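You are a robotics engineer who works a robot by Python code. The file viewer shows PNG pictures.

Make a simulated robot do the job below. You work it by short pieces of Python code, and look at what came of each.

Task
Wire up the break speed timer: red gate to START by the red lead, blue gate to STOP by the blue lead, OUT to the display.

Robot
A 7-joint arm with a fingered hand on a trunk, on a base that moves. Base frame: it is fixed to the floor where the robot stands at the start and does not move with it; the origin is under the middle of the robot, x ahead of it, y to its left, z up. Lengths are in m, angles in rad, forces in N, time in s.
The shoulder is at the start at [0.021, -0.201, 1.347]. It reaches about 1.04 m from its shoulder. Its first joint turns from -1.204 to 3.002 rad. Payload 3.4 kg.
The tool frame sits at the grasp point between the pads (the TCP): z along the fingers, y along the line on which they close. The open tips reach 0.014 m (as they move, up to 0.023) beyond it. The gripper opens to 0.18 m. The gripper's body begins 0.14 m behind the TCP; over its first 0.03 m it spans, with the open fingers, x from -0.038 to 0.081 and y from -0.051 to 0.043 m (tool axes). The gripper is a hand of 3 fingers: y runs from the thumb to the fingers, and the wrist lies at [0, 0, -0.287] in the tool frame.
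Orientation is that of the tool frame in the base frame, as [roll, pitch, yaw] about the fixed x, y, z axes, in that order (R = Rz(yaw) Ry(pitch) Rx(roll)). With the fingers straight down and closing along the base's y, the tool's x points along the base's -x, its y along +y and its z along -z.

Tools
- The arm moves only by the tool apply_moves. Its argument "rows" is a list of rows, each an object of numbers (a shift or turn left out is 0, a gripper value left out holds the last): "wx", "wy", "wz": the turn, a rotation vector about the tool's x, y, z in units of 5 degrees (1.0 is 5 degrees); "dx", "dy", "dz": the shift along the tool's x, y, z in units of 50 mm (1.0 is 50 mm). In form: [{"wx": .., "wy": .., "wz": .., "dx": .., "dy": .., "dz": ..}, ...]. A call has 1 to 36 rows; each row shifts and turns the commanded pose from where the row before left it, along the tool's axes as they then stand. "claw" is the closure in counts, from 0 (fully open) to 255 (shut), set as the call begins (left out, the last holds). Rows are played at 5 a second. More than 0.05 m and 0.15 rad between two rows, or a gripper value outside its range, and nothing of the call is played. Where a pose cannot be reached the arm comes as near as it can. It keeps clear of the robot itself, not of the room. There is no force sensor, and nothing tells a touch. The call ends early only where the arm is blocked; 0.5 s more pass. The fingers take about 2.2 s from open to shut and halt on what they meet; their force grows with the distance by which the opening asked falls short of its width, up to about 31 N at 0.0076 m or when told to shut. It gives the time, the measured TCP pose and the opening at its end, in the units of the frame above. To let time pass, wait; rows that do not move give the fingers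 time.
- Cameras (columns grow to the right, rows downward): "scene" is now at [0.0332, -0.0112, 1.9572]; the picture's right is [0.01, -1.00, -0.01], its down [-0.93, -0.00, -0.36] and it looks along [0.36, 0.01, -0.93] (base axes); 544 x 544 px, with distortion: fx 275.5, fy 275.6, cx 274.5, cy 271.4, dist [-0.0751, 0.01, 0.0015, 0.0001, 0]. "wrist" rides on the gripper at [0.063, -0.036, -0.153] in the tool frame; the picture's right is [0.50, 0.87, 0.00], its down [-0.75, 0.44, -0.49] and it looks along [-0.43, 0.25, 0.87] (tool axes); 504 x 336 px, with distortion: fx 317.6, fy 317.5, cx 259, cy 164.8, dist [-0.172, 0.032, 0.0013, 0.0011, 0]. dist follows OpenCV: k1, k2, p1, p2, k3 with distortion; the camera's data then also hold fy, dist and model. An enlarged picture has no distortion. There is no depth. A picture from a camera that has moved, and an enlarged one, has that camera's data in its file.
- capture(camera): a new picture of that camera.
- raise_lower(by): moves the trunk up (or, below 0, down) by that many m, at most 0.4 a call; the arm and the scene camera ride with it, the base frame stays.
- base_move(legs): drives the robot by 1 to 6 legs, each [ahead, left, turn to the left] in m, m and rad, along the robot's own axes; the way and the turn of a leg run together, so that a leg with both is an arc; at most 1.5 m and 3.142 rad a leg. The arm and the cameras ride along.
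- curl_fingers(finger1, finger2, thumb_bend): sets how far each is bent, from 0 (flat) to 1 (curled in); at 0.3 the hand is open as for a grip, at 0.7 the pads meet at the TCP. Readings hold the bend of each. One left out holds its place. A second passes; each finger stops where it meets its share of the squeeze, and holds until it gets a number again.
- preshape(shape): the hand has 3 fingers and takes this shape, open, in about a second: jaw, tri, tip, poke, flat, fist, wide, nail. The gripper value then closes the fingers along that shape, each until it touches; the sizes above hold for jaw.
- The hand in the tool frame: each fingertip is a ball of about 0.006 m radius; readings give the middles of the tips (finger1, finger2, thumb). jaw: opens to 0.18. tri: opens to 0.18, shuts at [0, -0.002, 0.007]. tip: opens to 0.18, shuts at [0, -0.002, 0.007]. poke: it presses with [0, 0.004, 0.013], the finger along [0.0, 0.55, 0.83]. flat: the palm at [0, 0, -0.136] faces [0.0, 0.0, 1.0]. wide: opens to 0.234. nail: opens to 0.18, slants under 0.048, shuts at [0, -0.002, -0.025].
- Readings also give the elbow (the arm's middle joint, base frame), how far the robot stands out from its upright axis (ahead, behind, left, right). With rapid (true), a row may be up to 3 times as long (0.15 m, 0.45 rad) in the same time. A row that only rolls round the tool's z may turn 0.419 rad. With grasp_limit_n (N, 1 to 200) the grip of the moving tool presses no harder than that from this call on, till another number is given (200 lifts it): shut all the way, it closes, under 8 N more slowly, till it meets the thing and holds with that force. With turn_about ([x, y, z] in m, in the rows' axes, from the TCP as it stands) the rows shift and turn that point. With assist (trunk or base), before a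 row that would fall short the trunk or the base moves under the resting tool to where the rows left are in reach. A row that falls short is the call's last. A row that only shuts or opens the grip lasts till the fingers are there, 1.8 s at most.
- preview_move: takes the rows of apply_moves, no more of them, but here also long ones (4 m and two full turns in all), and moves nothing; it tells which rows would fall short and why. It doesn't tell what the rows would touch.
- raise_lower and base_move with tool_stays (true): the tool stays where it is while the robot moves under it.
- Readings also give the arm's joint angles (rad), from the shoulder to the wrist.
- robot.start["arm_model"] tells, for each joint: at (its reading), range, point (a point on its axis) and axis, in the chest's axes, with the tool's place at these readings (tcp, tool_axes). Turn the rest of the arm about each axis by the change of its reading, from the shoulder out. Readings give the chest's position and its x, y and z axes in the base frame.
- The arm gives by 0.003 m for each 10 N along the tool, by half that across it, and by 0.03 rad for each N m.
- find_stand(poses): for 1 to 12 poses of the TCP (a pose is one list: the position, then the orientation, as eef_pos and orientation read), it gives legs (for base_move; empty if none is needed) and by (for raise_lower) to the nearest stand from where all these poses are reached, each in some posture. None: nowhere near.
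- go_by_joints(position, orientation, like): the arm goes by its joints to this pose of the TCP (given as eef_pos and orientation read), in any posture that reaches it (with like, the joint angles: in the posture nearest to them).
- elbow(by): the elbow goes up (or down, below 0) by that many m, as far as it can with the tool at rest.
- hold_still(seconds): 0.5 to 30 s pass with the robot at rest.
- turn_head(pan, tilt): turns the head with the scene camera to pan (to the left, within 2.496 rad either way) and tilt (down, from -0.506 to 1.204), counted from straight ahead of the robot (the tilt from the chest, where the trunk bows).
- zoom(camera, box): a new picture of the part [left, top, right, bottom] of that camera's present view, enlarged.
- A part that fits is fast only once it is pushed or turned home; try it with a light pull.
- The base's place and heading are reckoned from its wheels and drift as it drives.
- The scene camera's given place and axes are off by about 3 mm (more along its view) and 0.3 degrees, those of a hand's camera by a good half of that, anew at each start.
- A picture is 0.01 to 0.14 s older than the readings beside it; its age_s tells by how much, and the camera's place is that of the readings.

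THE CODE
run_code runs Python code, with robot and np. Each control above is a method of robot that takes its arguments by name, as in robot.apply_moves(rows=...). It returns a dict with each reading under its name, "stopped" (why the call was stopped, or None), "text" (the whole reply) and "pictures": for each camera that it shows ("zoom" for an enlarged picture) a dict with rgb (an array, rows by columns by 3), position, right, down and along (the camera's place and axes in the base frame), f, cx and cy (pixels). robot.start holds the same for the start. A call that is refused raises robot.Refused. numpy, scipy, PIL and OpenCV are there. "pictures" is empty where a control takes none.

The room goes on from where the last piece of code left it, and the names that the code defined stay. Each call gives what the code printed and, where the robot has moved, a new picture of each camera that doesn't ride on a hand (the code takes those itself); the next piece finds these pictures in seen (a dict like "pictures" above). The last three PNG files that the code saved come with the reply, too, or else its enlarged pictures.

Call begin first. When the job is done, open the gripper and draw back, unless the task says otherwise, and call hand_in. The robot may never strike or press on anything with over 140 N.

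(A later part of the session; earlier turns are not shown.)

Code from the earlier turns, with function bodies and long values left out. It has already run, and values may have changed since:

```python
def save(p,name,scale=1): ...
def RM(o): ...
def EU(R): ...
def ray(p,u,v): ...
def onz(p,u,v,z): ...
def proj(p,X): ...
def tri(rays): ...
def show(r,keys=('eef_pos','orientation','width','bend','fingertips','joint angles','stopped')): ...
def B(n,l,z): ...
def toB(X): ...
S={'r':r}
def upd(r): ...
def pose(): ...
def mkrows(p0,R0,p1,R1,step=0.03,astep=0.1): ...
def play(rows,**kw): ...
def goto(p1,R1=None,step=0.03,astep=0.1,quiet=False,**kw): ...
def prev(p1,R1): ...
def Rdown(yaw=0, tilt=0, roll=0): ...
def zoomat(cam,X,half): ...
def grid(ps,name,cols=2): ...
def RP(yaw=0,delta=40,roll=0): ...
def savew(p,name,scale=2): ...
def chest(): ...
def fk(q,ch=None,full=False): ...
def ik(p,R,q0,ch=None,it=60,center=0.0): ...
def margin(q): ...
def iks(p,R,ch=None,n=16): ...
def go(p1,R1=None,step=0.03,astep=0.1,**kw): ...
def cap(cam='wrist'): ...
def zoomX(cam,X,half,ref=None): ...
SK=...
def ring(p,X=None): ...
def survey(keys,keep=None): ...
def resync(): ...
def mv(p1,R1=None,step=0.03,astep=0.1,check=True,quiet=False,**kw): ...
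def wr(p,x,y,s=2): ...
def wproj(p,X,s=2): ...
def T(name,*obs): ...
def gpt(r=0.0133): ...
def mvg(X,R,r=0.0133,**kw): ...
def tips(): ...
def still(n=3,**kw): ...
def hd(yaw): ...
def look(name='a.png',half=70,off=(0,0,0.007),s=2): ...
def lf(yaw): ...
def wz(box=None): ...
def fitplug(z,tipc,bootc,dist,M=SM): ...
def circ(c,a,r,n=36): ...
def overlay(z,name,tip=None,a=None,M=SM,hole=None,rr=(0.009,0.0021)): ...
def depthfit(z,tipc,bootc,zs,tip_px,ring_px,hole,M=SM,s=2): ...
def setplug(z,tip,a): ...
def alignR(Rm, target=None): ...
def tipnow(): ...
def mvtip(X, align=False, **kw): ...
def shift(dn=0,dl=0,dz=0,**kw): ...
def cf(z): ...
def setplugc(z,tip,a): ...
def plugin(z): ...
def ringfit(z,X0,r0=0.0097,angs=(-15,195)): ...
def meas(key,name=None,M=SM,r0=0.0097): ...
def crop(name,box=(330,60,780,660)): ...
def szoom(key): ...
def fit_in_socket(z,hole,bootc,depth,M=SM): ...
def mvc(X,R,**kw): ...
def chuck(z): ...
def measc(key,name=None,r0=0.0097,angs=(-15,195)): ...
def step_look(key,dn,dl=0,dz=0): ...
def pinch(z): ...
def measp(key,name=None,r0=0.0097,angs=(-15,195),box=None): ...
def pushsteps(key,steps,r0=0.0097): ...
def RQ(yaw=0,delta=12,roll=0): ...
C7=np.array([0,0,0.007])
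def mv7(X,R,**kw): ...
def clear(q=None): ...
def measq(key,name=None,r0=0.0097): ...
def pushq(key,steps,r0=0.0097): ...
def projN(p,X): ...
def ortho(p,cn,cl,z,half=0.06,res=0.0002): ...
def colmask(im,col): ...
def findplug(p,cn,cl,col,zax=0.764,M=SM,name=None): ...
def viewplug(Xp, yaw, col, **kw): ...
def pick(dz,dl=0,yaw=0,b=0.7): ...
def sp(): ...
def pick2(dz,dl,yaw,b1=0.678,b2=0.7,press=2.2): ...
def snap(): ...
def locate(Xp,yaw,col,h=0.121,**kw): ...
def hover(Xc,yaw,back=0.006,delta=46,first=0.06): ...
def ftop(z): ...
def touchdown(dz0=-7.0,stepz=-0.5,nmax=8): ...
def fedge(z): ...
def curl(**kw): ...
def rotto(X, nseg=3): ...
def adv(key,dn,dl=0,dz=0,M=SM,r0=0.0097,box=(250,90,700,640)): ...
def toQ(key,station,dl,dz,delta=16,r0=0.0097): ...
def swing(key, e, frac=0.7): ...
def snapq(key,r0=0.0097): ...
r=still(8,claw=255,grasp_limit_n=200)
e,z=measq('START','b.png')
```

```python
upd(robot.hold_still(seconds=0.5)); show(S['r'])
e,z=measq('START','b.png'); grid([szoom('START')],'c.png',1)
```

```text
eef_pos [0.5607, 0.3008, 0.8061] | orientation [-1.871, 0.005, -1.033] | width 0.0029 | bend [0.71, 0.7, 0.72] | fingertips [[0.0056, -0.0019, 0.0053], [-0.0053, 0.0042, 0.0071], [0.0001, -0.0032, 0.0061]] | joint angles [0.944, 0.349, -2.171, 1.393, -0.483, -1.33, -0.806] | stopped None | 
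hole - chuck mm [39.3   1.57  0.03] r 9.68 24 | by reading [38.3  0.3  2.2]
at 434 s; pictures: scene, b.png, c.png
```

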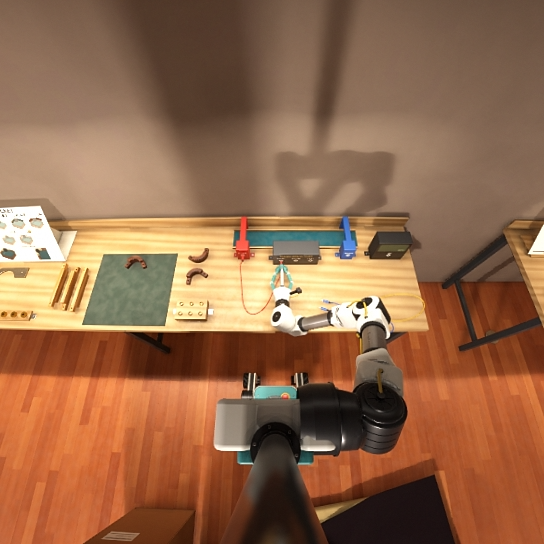

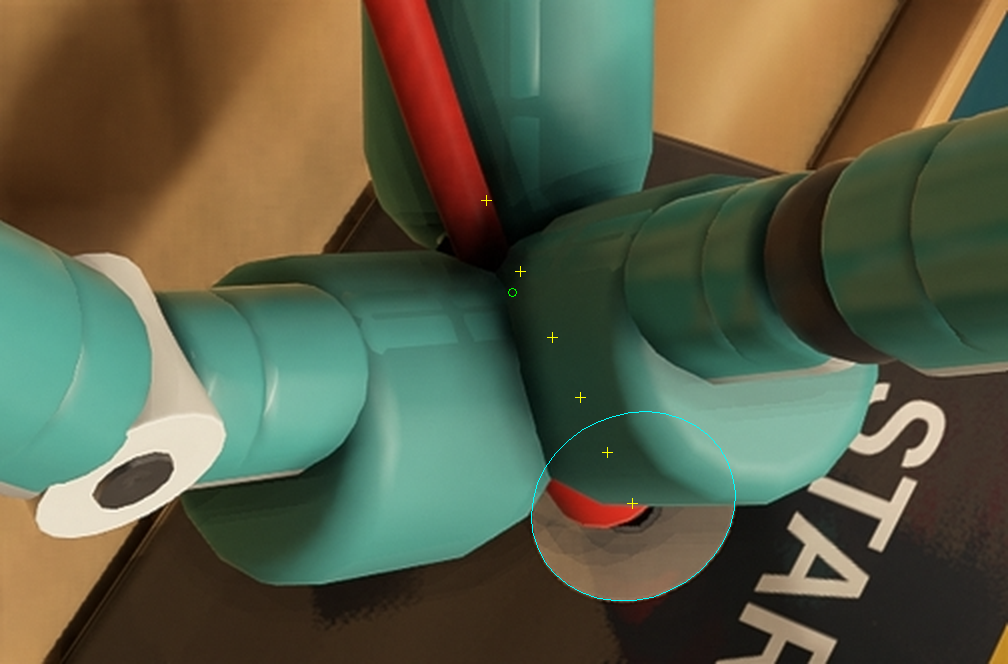

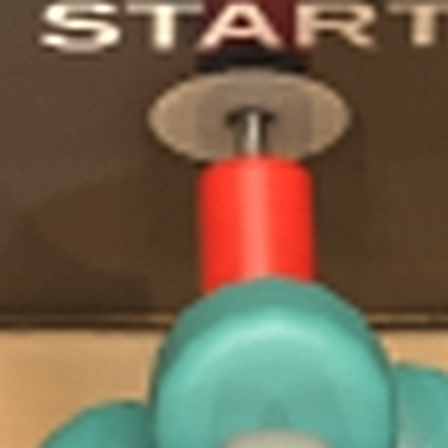

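```python
r=still(3,claw=218); upd(robot.hold_still(seconds=0.5))
e,z=measq('START','b.png')
shift(-4,0,20,step=0.007); shift(e[0]-60+4,e[1],0,step=0.01)
r=still(6,claw=255); upd(robot.hold_still(seconds=0.5)); show(S['r'])
shift(0,0,e[2]-14,step=0.005); e,z=measq('START')
shift(e[0]-57,e[1],e[2]-1); upd(robot.hold_still(seconds=0.5)); e,z=measq('START','a.png'); grid([szoom('START')],'c.png',1)
```

```text
hole - chuck mm [39.03  1.2   0.76] r 9.69 22 | by reading [38.6  0.6  1.9]
at [ 0.6311 -0.0294  0.8276] err mm [-2.2  2.2  1.3] ang [0.23 0.2  0.02] q [ 0.98  0.37 -2.17  1.48 -0.47 -1.36 -0.84] w 0.0257
at [ 0.6162 -0.0304  0.8268] err mm [-0.1 -0.   0.5] ang [0.29 0.37 0.08] q [ 0.96  0.38 -2.17  1.51 -0.48 -1.4  -0.85] w 0.0257
eef_pos [0.5443, 0.2898, 0.8266] | orientation [-1.872, 0.004, -1.031] | width 0.0 | bend [0.71, 0.7, 0.74] | fingertips [[0.002, 0.0054, 0.0072], [-0.0041, 0.0027, 0.0079], [0.0, -0.0012, 0.0038]] | joint angles [0.962, 0.384, -2.175, 1.511, -0.482, -1.398, -0.846] | stopped None | 
at [ 0.6149 -0.0301  0.815 ] err mm [-1.5  0.3  1.9] ang [0.23 0.26 0.08] q [ 0.94  0.37 -2.18  1.47 -0.49 -1.38 -0.83] w 0.0
hole - chuck mm [59.29  0.31 -7.28] r 9.67 29 | by reading [59.   1.1 -6.6]
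at [ 0.6175 -0.0282  0.807 ] err mm [-1.1  1.9  2.2] ang [0.23 0.26 0.08] q [ 0.93  0.36 -2.18  1.44 -0.5  -1.37 -0.81] w 0.0
hole - chuck mm [58.61 -0.39  1.34] r 9.72 22 | by reading [56.2 -0.9  1.6]
at 444 s; pictures: scene, b.png, a.png, c.png
```

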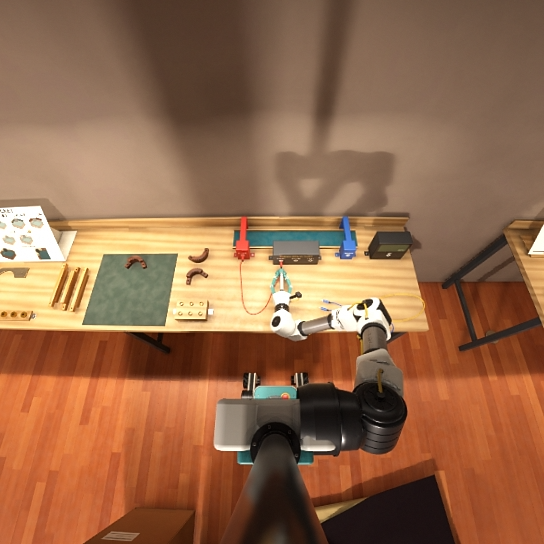

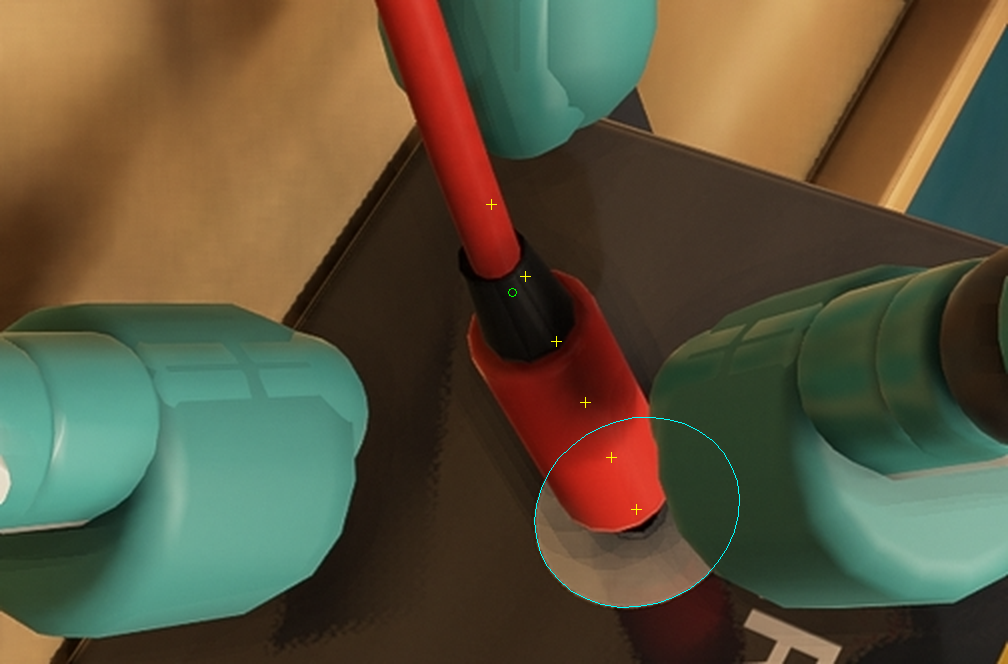

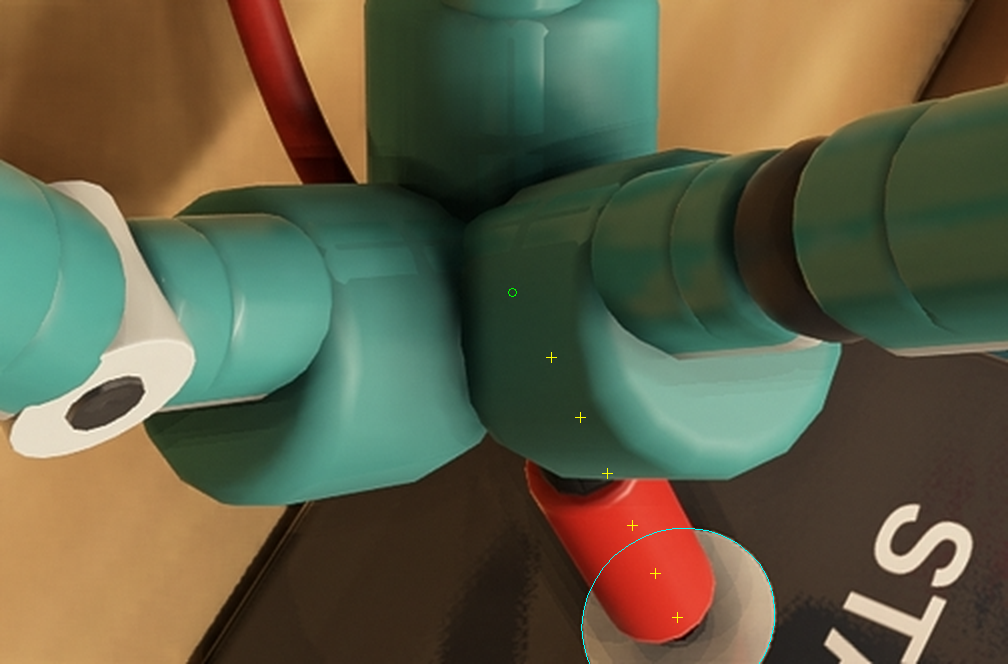

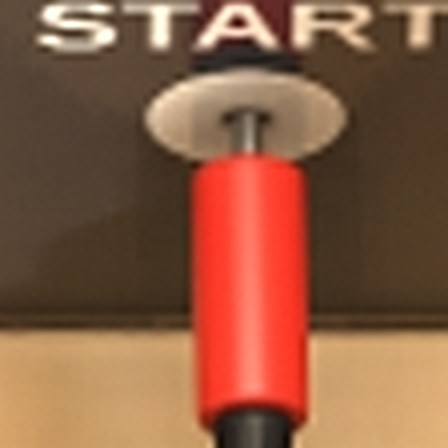

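```python
e=pushq('START',[(5,-1,0),(3,0,0),(3,-0.3,0)])
```

```text
at [ 0.6221 -0.0298  0.8057] err mm [-1.5  1.2  0.9] ang [0.23 0.26 0.08] q [ 0.93  0.36 -2.18  1.42 -0.49 -1.36 -0.81] w 0.0
hole - chuck mm [53.83  0.82  1.88] r 9.7 27 | by reading [51.8  0.9  2.7]
    [[0.002, 0.0054, 0.0072], [-0.0041, 0.0027, 0.0079], [0.0, -0.0012, 0.0038]]
at [ 0.625  -0.029   0.8048] err mm [-1.7  2.1  0. ] ang [0.23 0.26 0.08] q [ 0.93  0.35 -2.17  1.41 -0.49 -1.35 -0.81] w 0.0
hole - chuck mm [50.02  0.52  2.47] r 9.68 29 | by reading [48.9  0.   3.6]
    [[0.002, 0.0054, 0.0072], [-0.0041, 0.0027, 0.0079], [0.0, -0.0012, 0.0038]]
at [ 0.627  -0.029   0.8058] err mm [-2.6  2.3  1. ] ang [0.23 0.26 0.08] q [ 0.94  0.35 -2.17  1.4  -0.49 -1.34 -0.81] w 0.0
hole - chuck mm [45.79  1.89  1.1 ] r 9.4 3 | by reading [46.9  0.1  2.6]
    [[-0.0332, -0.0051, -0.0117], [0.0191, -0.0237, -0.0092], [0.0007, 0.0199, -0.004]]
at 446 s; pictures: scene, a.png
```

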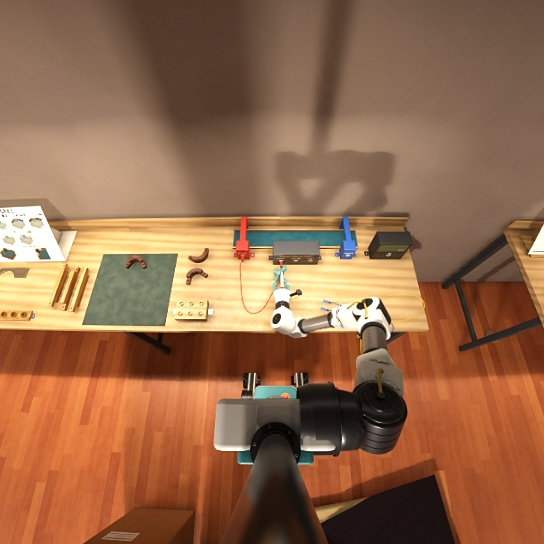

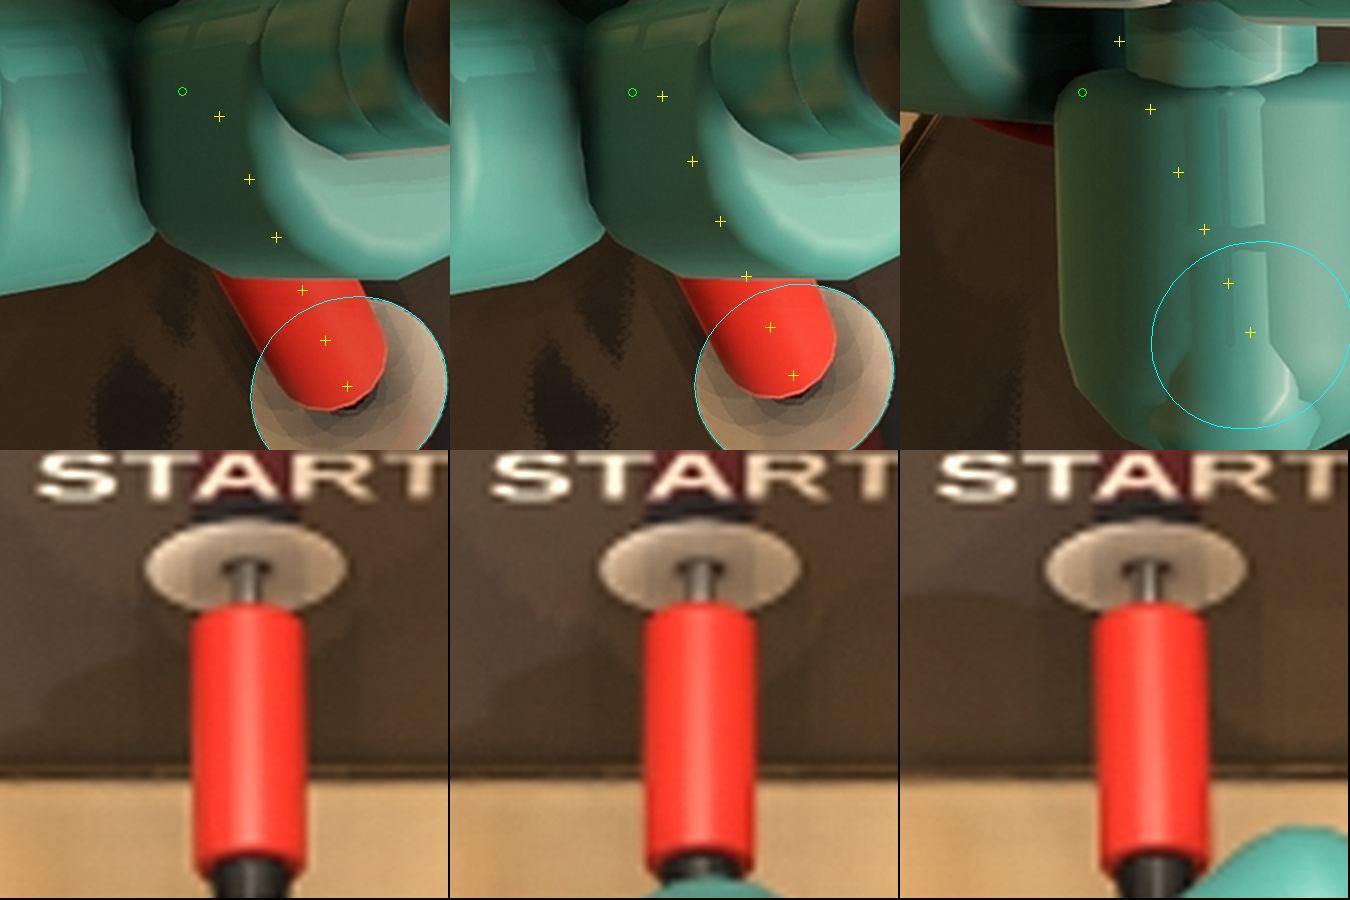

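```python
savew(cap(),'a.png'); zs=zoomX('scene',B(0.62,-0.029,0.805),24); save(zs,'b.png',2); show(S['r'])
```

```text
eef_pos [0.5532, 0.2966, 0.8058] | orientation [-1.872, 0.004, -1.031] | width 0.0 | bend [0.82, 0.81, 0.8] | fingertips [[-0.0332, -0.0051, -0.0117], [0.0191, -0.0237, -0.0092], [0.0007, 0.0199, -0.004]] | joint angles [0.935, 0.354, -2.173, 1.405, -0.492, -1.342, -0.808] | stopped None |
at 446 s; pictures: a.png, b.png
```

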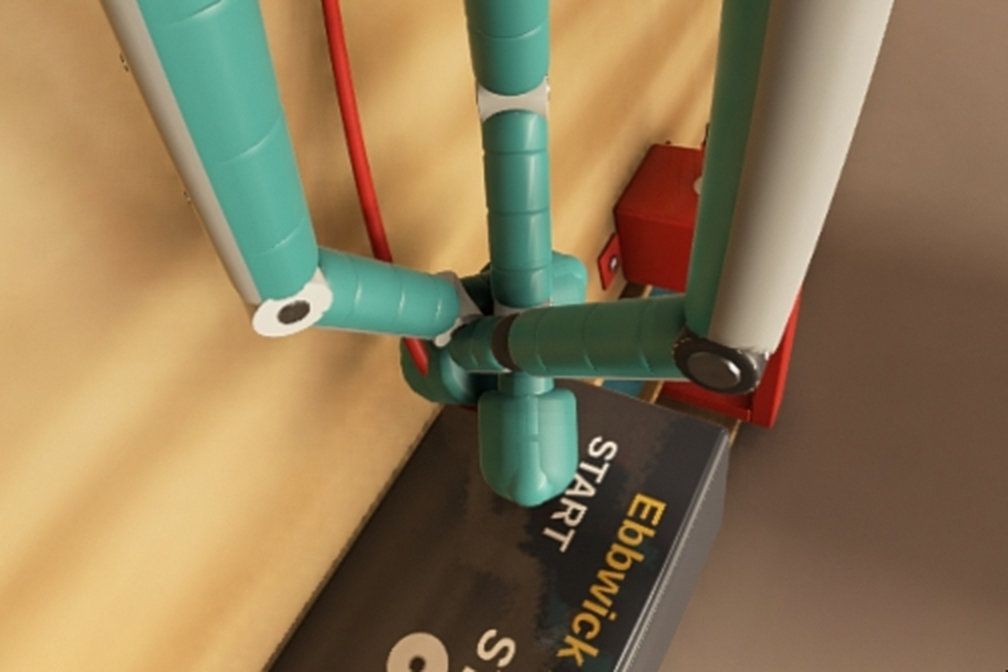

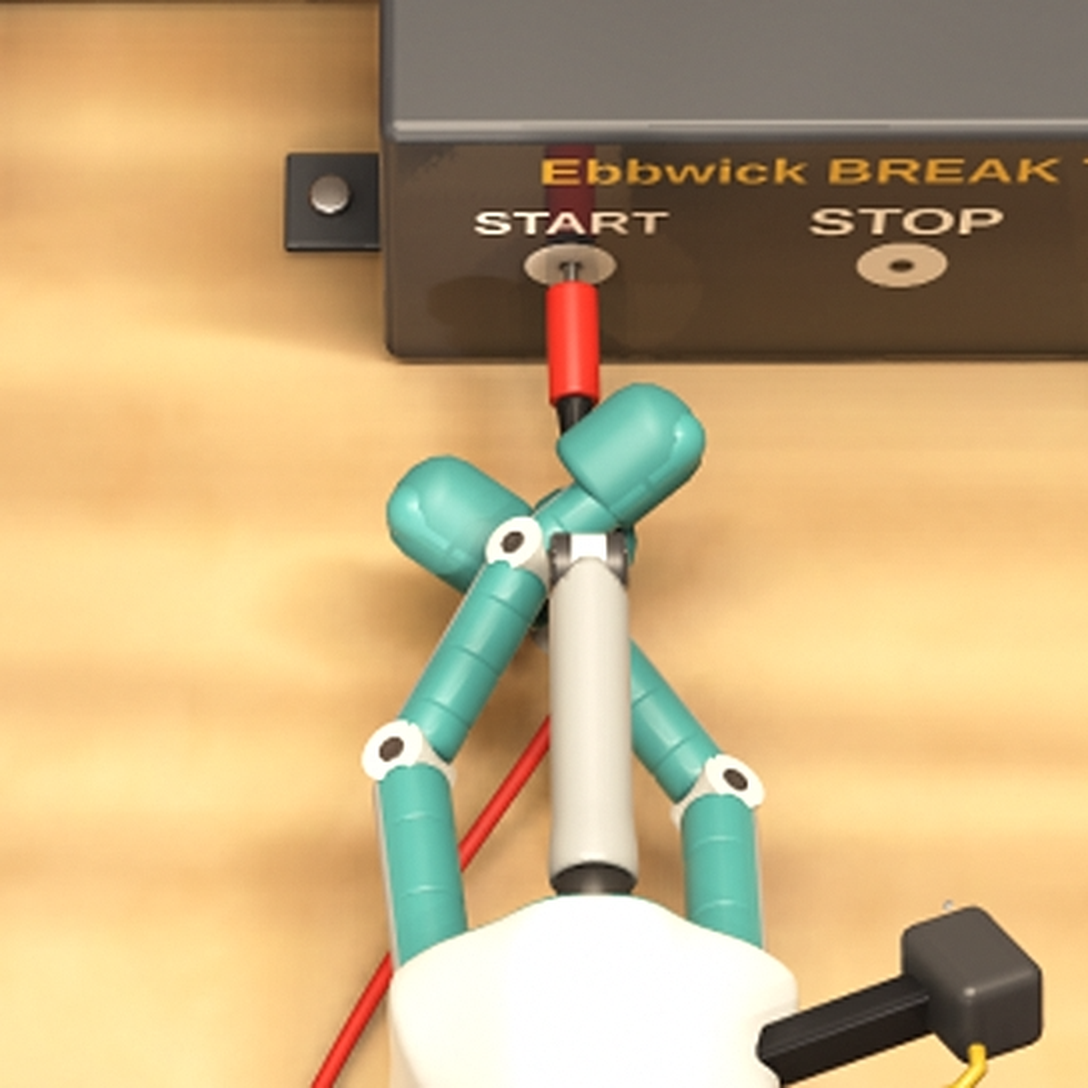

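```python
shift(-3,0,35,step=0.007); shift(-12,0,0,step=0.006)
r=still(6,claw=215); show(r)
curl(finger1=0.702,finger2=0.702,thumb_bend=0.702); upd(robot.hold_still(seconds=0.5)); show(S['r'])
shift(0,0,-25,step=0.007); e,z=measq('START')
er=toB(SK['START']-pose()[0]-pose()[1]@C7)*1000
shift(er[0]-56,er[1],er[2]-2,step=0.004); upd(robot.hold_still(seconds=0.5)); e,z=measq('START','a.png'); grid([szoom('START')],'c.png',1)
```

```text
at [ 0.625  -0.0298  0.8387] err mm [-1.6  1.5 -1.1] ang [ 0.34  0.37 -0.04] q [ 0.98  0.39 -2.16  1.53 -0.47 -1.39 -0.87] w 0.0
at [ 0.6151 -0.0294  0.8405] err mm [0.4 2.  0.7] ang [ 0.34  0.37 -0.04] q [ 0.97  0.4  -2.16  1.55 -0.48 -1.41 -0.87] w 0.0
eef_pos [0.543, 0.2903, 0.8405] | orientation [-1.872, 0.008, -1.03] | width 0.0273 | bend [0.64, 0.64, 0.64] | fingertips [[0.0181, 0.0102, 0.0073], [-0.0179, 0.0101, 0.0082], [0.0, -0.019, 0.0072]] | joint angles [0.972, 0.401, -2.162, 1.553, -0.48, -1.412, -0.873] | stopped None | 
eef_pos [0.5429, 0.2904, 0.8405] | orientation [-1.872, 0.008, -1.03] | width 0.0001 | bend [0.7, 0.7, 0.7] | fingertips [[0.0056, 0.0042, 0.0074], [-0.006, 0.004, 0.0088], [-0.0004, -0.0072, 0.0079]] | joint angles [0.972, 0.401, -2.162, 1.553, -0.48, -1.412, -0.873] | stopped None | 
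at [ 0.6117 -0.0292  0.8158] err mm [-3.   2.2  1. ] ang [0.46 0.26 0.14] q [ 0.95  0.37 -2.19  1.48 -0.49 -1.4  -0.83] w 0.0001
hole - chuck mm [61.75  1.03 -8.4 ] r 9.64 21 | by reading [62.2  0.2 -7.4]
at [ 0.6186 -0.0289  0.8055] err mm [-2.2  2.2  0.2] ang [0.46 0.26 0.14] q [ 0.94  0.36 -2.19  1.43 -0.49 -1.37 -0.81] w 0.0001
hole - chuck mm [56.17  0.61  1.46] r 9.69 20 | by reading [55.2 -0.   2.9]
at 455 s; pictures: scene, a.png, c.png
```

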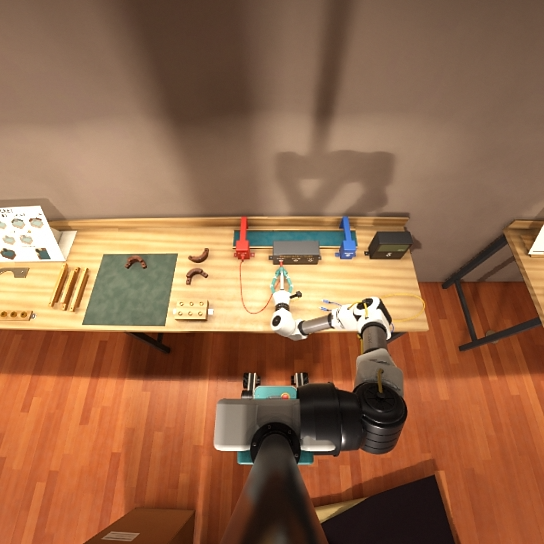

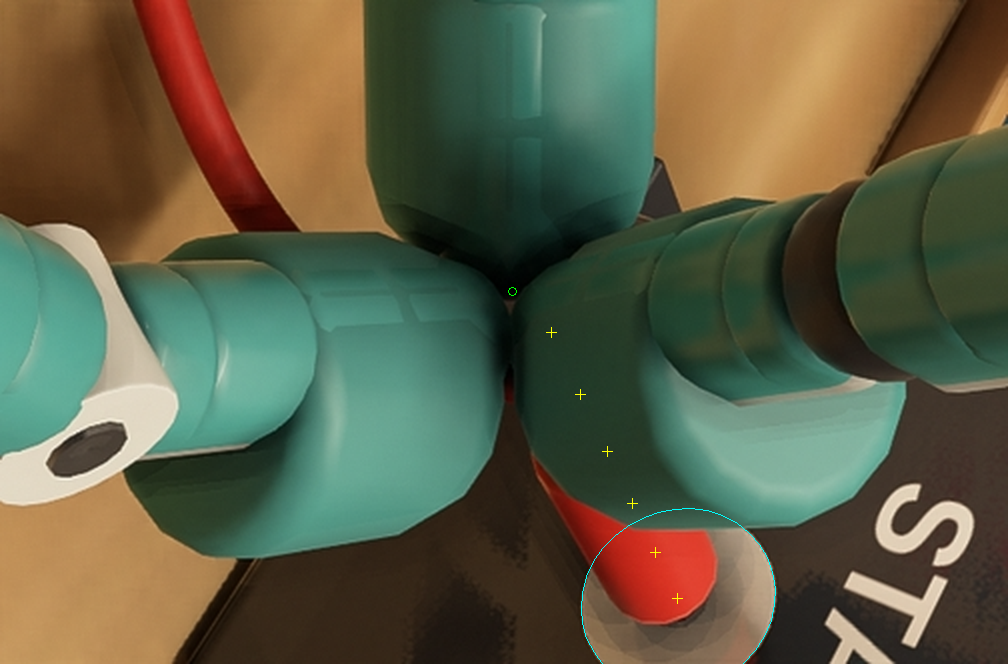

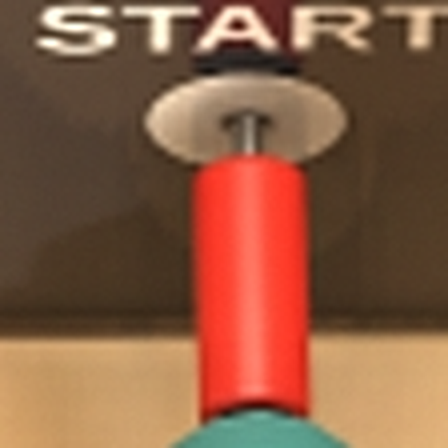

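```python
e=pushq('START',[(5,0.2,2.8),(3,0,0),(3,-0.2,0)])
```

```text
at [ 0.624  -0.0294  0.8086] err mm [-1.8  1.5  0.5] ang [0.46 0.26 0.14] q [ 0.94  0.36 -2.18  1.43 -0.48 -1.36 -0.81] w 0.0001
hole - chuck mm [51.12  0.54 -1.12] r 9.7 23 | by reading [49.9  0.5 -0.2]
    [[0.0056, 0.0042, 0.0074], [-0.006, 0.004, 0.0088], [-0.0004, -0.0072, 0.0079]]
at [ 0.6272 -0.0291  0.8079] err mm [-1.6  1.8 -0.2] ang [0.46 0.26 0.14] q [ 0.95  0.36 -2.18  1.42 -0.48 -1.35 -0.81] w 0.0001
hole - chuck mm [46.9   0.11 -0.53] r 9.63 26 | by reading [46.7  0.2  0.5]
    [[0.0056, 0.0042, 0.0074], [-0.0055, 0.0042, 0.0071], [0.0003, -0.0073, 0.0069]]
at [ 0.6274 -0.0274  0.8089] err mm [-4.4  3.7  0.8] ang [0.29 0.43 0.14] q [ 0.95  0.35 -2.18  1.42 -0.48 -1.35 -0.81] w 0.0001
hole - chuck mm [47.29 -0.36 -1.66] r 9.69 25 | by reading [46.5 -1.6 -0.5]
    [[0.0055, 0.0034, 0.0082], [-0.0048, 0.0028, 0.0078], [0.0006, -0.0073, 0.0077]]
at 458 s; pictures: scene, a.png
```

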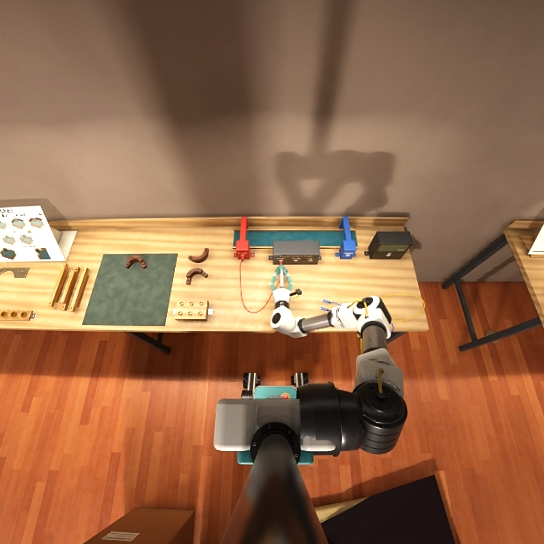

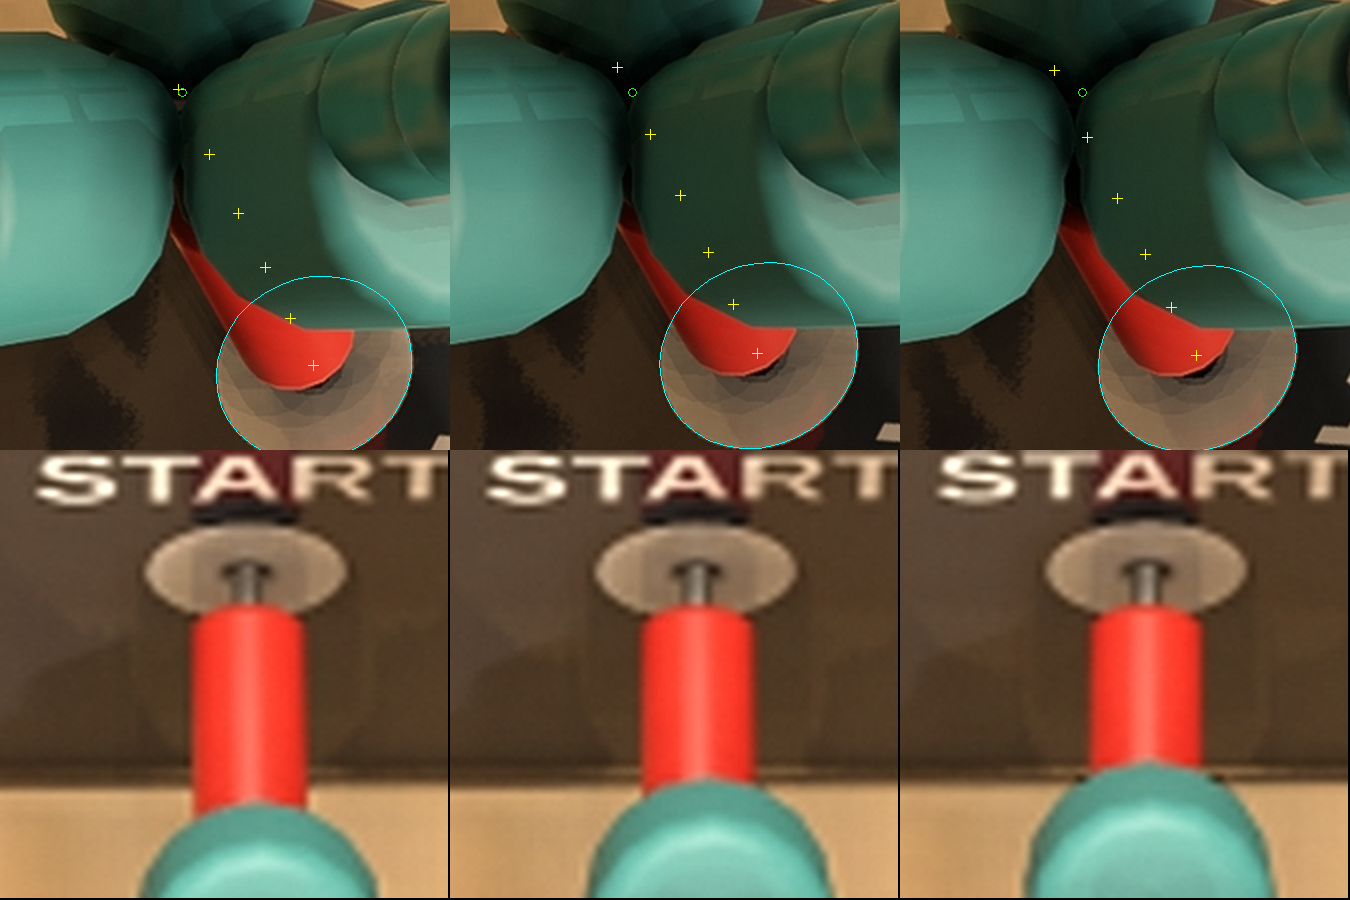

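```python
e=pushq('START',[(2.5,-0.8,0.5),(2.5,-0.5,0),(2.5,-0.5,0)])
```

```text
at [ 0.6284 -0.0301  0.8082] err mm [-5.9  1.9 -0.4] ang [0.29 0.54 0.25] q [ 0.95  0.36 -2.18  1.42 -0.48 -1.34 -0.81] w 0.0001
hole - chuck mm [45.99  0.13 -1.24] r 9.7 29 | by reading [45.5  1.1  0.2]
    [[0.0051, 0.0019, 0.0078], [-0.0054, 0.003, 0.0075], [0.0006, -0.0073, 0.0077]]
at [ 0.6318 -0.0276  0.808 ] err mm [-5.   4.8 -0.6] ang [0.29 0.54 0.25] q [ 0.95  0.35 -2.18  1.41 -0.48 -1.34 -0.81] w 0.0001
hole - chuck mm [44.3   0.16 -1.59] r 9.72 29 | by reading [42.  -1.4  0.4]
    [[0.0069, 0.0043, 0.0067], [-0.0046, 0.0044, 0.0068], [-0.0005, -0.0057, 0.0074]]
at [ 0.6363 -0.0305  0.81  ] err mm [-3.   2.4  1.4] ang [0.29 0.43 0.14] q [ 0.95  0.35 -2.17  1.41 -0.48 -1.33 -0.81] w 0.0001
hole - chuck mm [37.36  3.2  -1.91] r 11.66 9 | by reading [37.6  1.5 -1.6]
    [[0.0066, 0.0032, 0.0087], [-0.0065, 0.0027, 0.0071], [-0.0002, -0.0065, 0.0078]]
at 461 s; pictures: scene, a.png
```

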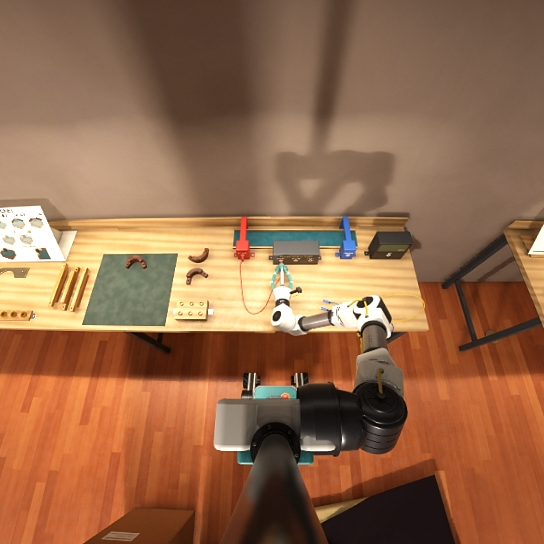

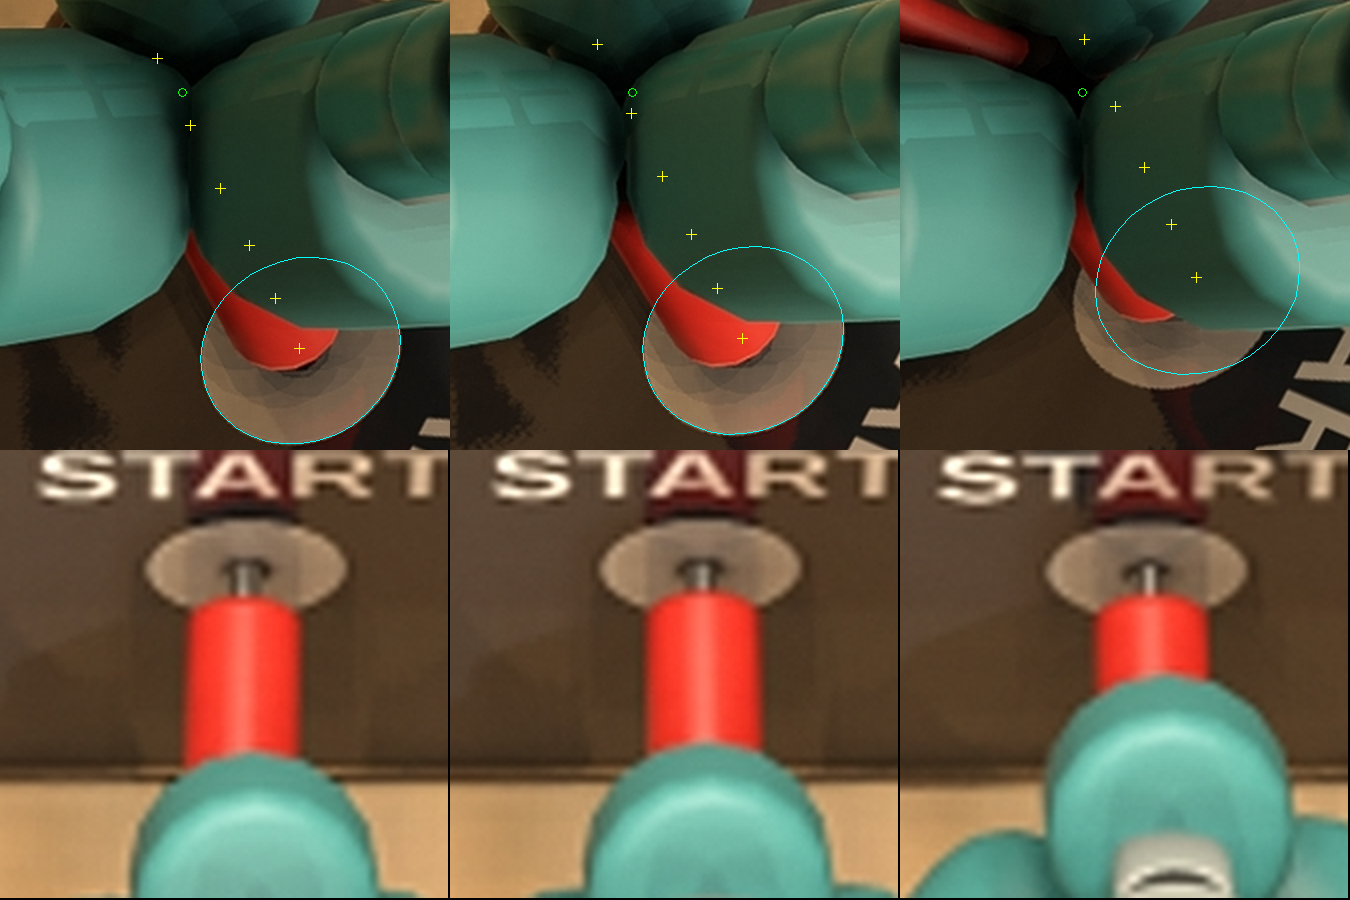

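```python
e=pushq('START',[(2.5,0,0.3),(2.5,-0.4,0),(2.5,-0.4,0)])
```

```text
at [ 0.6367 -0.0291  0.8089] err mm [-5.2  3.9 -0. ] ang [0.29 0.43 0.14] q [ 0.95  0.35 -2.17  1.4  -0.48 -1.32 -0.81] w 0.0001
hole - chuck mm [36.5   0.72 -2.04] r 9.58 23 | by reading [37.2  0.1 -0.5]
    [[0.0073, 0.0024, 0.0072], [-0.0068, 0.005, 0.0082], [-0.0002, -0.0065, 0.0078]]
at [ 0.6401 -0.0295  0.8082] err mm [-4.2  3.8 -0.7] ang [0.29 0.43 0.25] q [ 0.96  0.35 -2.17  1.39 -0.48 -1.32 -0.81] w 0.0001
hole - chuck mm [34.92  2.94 -1.05] r 10.81 12 | by reading [33.8  0.5  0.2]
    [[0.0086, 0.0026, 0.0077], [-0.0093, 0.0038, 0.0085], [-0.0003, -0.0072, 0.0082]]
at [ 0.6414 -0.0262  0.8086] err mm [-5.4  7.5 -0.3] ang [0.46 0.49 0.42] q [ 0.96  0.35 -2.17  1.39 -0.48 -1.31 -0.81] w 0.0016
hole - chuck mm [32.5  -2.26 -1.38] r 9.66 23 | by reading [32.5 -2.8 -0.2]
    [[0.0018, 0.0079, 0.0072], [-0.0051, 0.002, 0.0076], [-0.0003, -0.0072, 0.0082]]
at 463 s; pictures: scene, a.png
```

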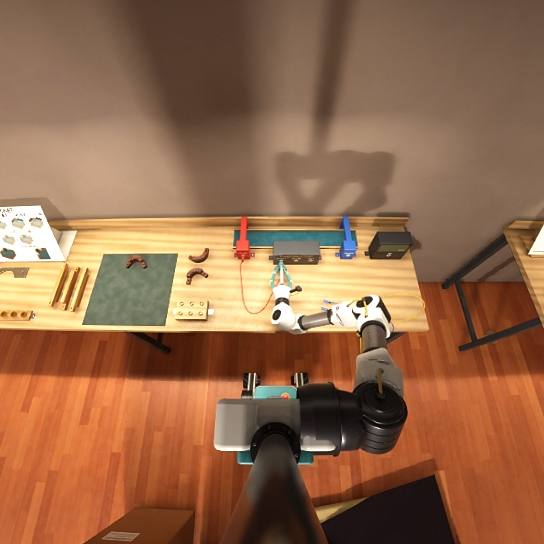

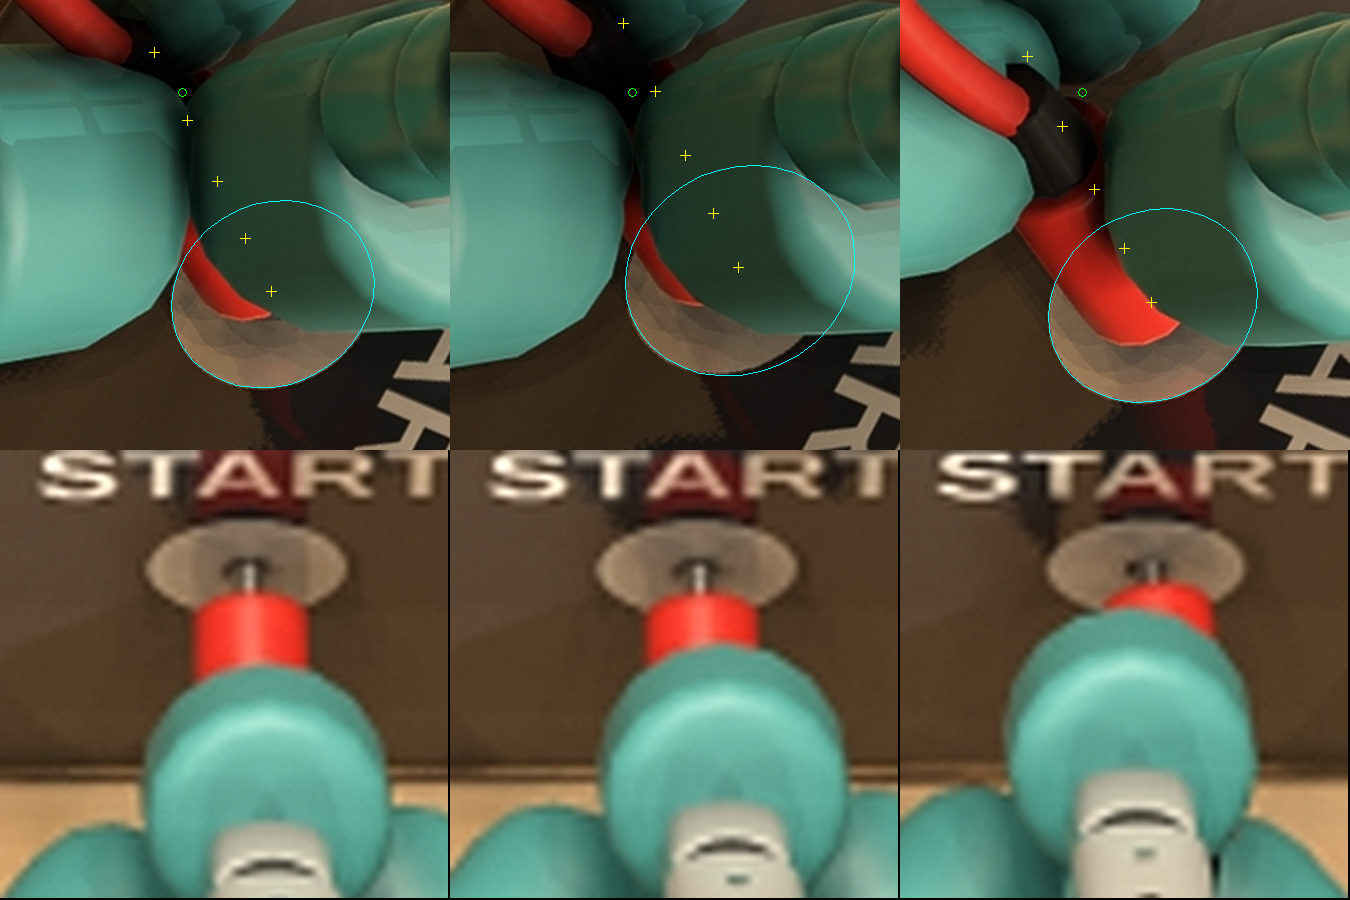

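```python
shift(-5,2.5,0)
curl(finger1=0.642,finger2=0.642,thumb_bend=0.642); upd(robot.hold_still(seconds=0.5))
e,z=measq('START','b.png')
shift(-4,0,22,step=0.007); shift(-20,0,0,step=0.01)
curl(finger1=0.712,finger2=0.712,thumb_bend=0.712); upd(robot.hold_still(seconds=0.5)); show(S['r'])
er=toB(SK['START']-pose()[0]-pose()[1]@C7)*1000
shift(er[0]-58,er[1],er[2]+6,step=0.005); e,z=measq('START')
er=toB(SK['START']-pose()[0]-pose()[1]@C7)*1000
shift(er[0]-54,er[1],er[2]-1,step=0.004); upd(robot.hold_still(seconds=0.5)); e,z=measq('START','a.png'); grid([szoom('START')],'c.png',1)
```

```text
at [ 0.6383 -0.0231  0.8079] err mm [-3.5  8.2 -1. ] ang [0.51 0.49 0.54] q [ 0.95  0.35 -2.17  1.4  -0.48 -1.31 -0.81] w 0.0
hole - chuck mm [34.85  0.56 -1.9 ] r 9.69 28 | by reading [34.7  0.4 -0.7]
at [ 0.6383 -0.0276  0.8306] err mm [ 0.4  3.7 -0.3] ang [0.23 0.32 0.08] q [ 0.98  0.37 -2.17  1.47 -0.46 -1.35 -0.84] w 0.0197
at [ 0.6166 -0.0295  0.831 ] err mm [-1.2  1.8  0.1] ang [0.23 0.32 0.08] q [ 0.96  0.39 -2.17  1.52 -0.48 -1.4  -0.86] w 0.0197
eef_pos [0.5445, 0.291, 0.8312] | orientation [-1.873, 0.005, -1.033] | width 0.0 | bend [0.7, 0.7, 0.7] | fingertips [[0.0051, 0.0032, 0.007], [-0.0052, 0.0025, 0.007], [-0.0007, -0.0059, 0.0066]] | joint angles [0.965, 0.387, -2.169, 1.52, -0.48, -1.398, -0.855] | stopped None | 
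at [ 0.6154 -0.0291  0.8149] err mm [-1.6  1.7  0.8] ang [ 0.29  0.31 -0.04] q [ 0.94  0.37 -2.17  1.47 -0.5  -1.38 -0.83] w 0.0
hole - chuck mm [59.28 -0.21 -7.43] r 9.64 21 | by reading [58.4  0.2 -6.5]
at [ 0.6194 -0.0296  0.8065] err mm [-2.   1.  -0.1] ang [ 0.29  0.31 -0.04] q [ 0.93  0.36 -2.17  1.43 -0.5  -1.36 -0.82] w 0.0
hole - chuck mm [56.22  0.7   0.04] r 9.71 21 | by reading [54.5  1.1  2.2]
at 473 s; pictures: scene, b.png, a.png, c.png
```

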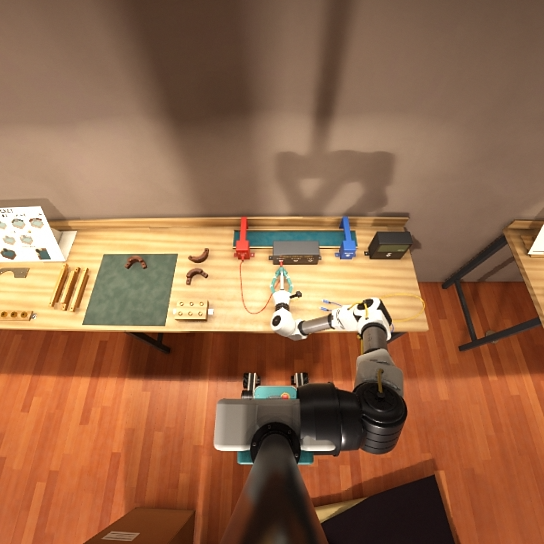

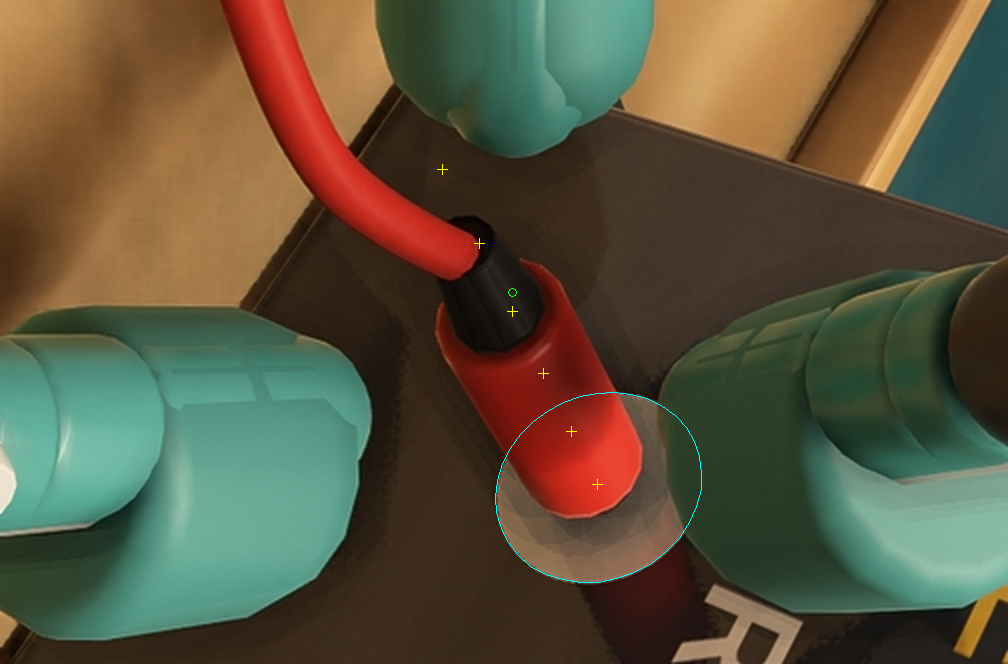

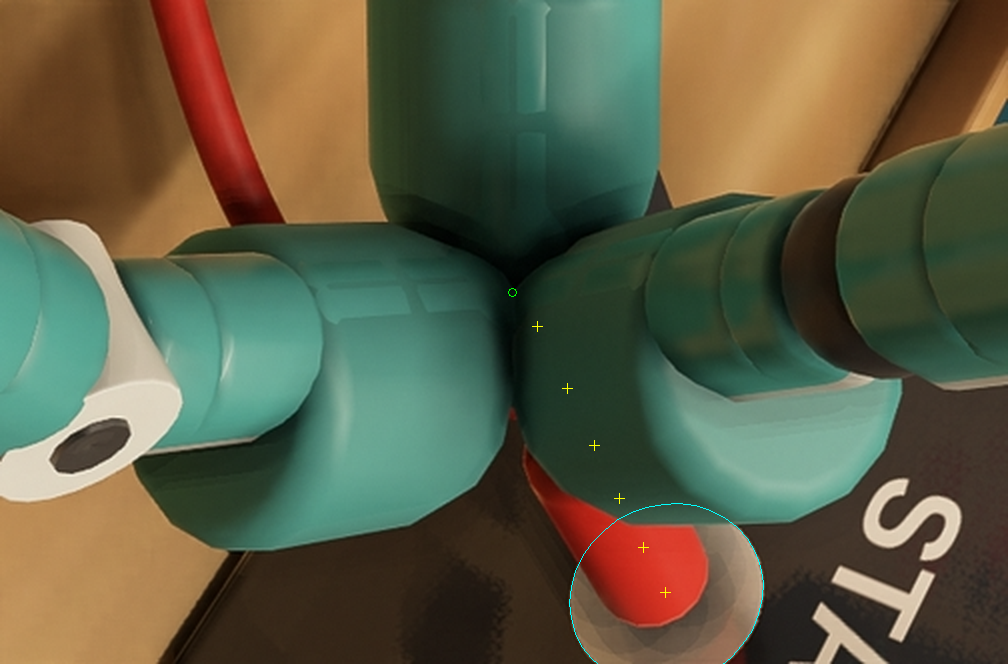

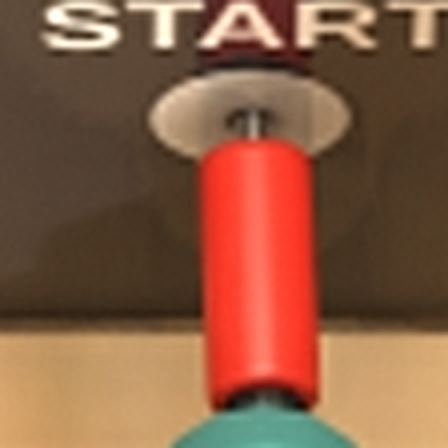

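```python
import inspect
r=curl(finger1=0.722,finger2=0.722,thumb_bend=0.722); print(r['bend'],r['fingertips']); print(r['text'][:600])
e,z=measq('START','a.png'); grid([szoom('START')],'b.png',1)
```

```text
[0.7, 0.7, 0.71] [[0.005, 0.0032, 0.0052], [-0.0053, 0.0032, 0.005], [-0.0007, -0.0059, 0.0066]]
time_s: 473.4
eef_pos: [0.5473, 0.2918, 0.8063]
orientation: [-1.873, 0.005, -1.033]
width: 0.0
shape: fingers
bend: [0.7, 0.7, 0.71]
fingertips: [[0.005, 0.0032, 0.0052], [-0.0053, 0.0032, 0.005], [-0.0007, -0.0059, 0.0066]]
joint angles: [0.93, 0.36, -2.173, 1.429, -0.497, -1.363, -0.815]
elbow: [0.4196, -0.1108, 1.1095]
trunk travel left (down, up): [-0.453, 0.089]
robot x, y, heading: [0.0013, -0.0023, 0.539]
stands out: [0.637, 0.271, 0.254, 0.401]
chest position: [0.0051, -0.0012, 1.3488]
chest axes: [[0.8584, 0.513, -0.0068], [-0.513, 0.8584, 0.0029], [0.0073, 0.0009, 1.0]]
head pan, ti
hole - chuck mm [56.12  0.78 -0.01] r 9.7 21 | by reading [54.4  1.2  2.1]
at 473 s; pictures: scene, a.png, b.png
```

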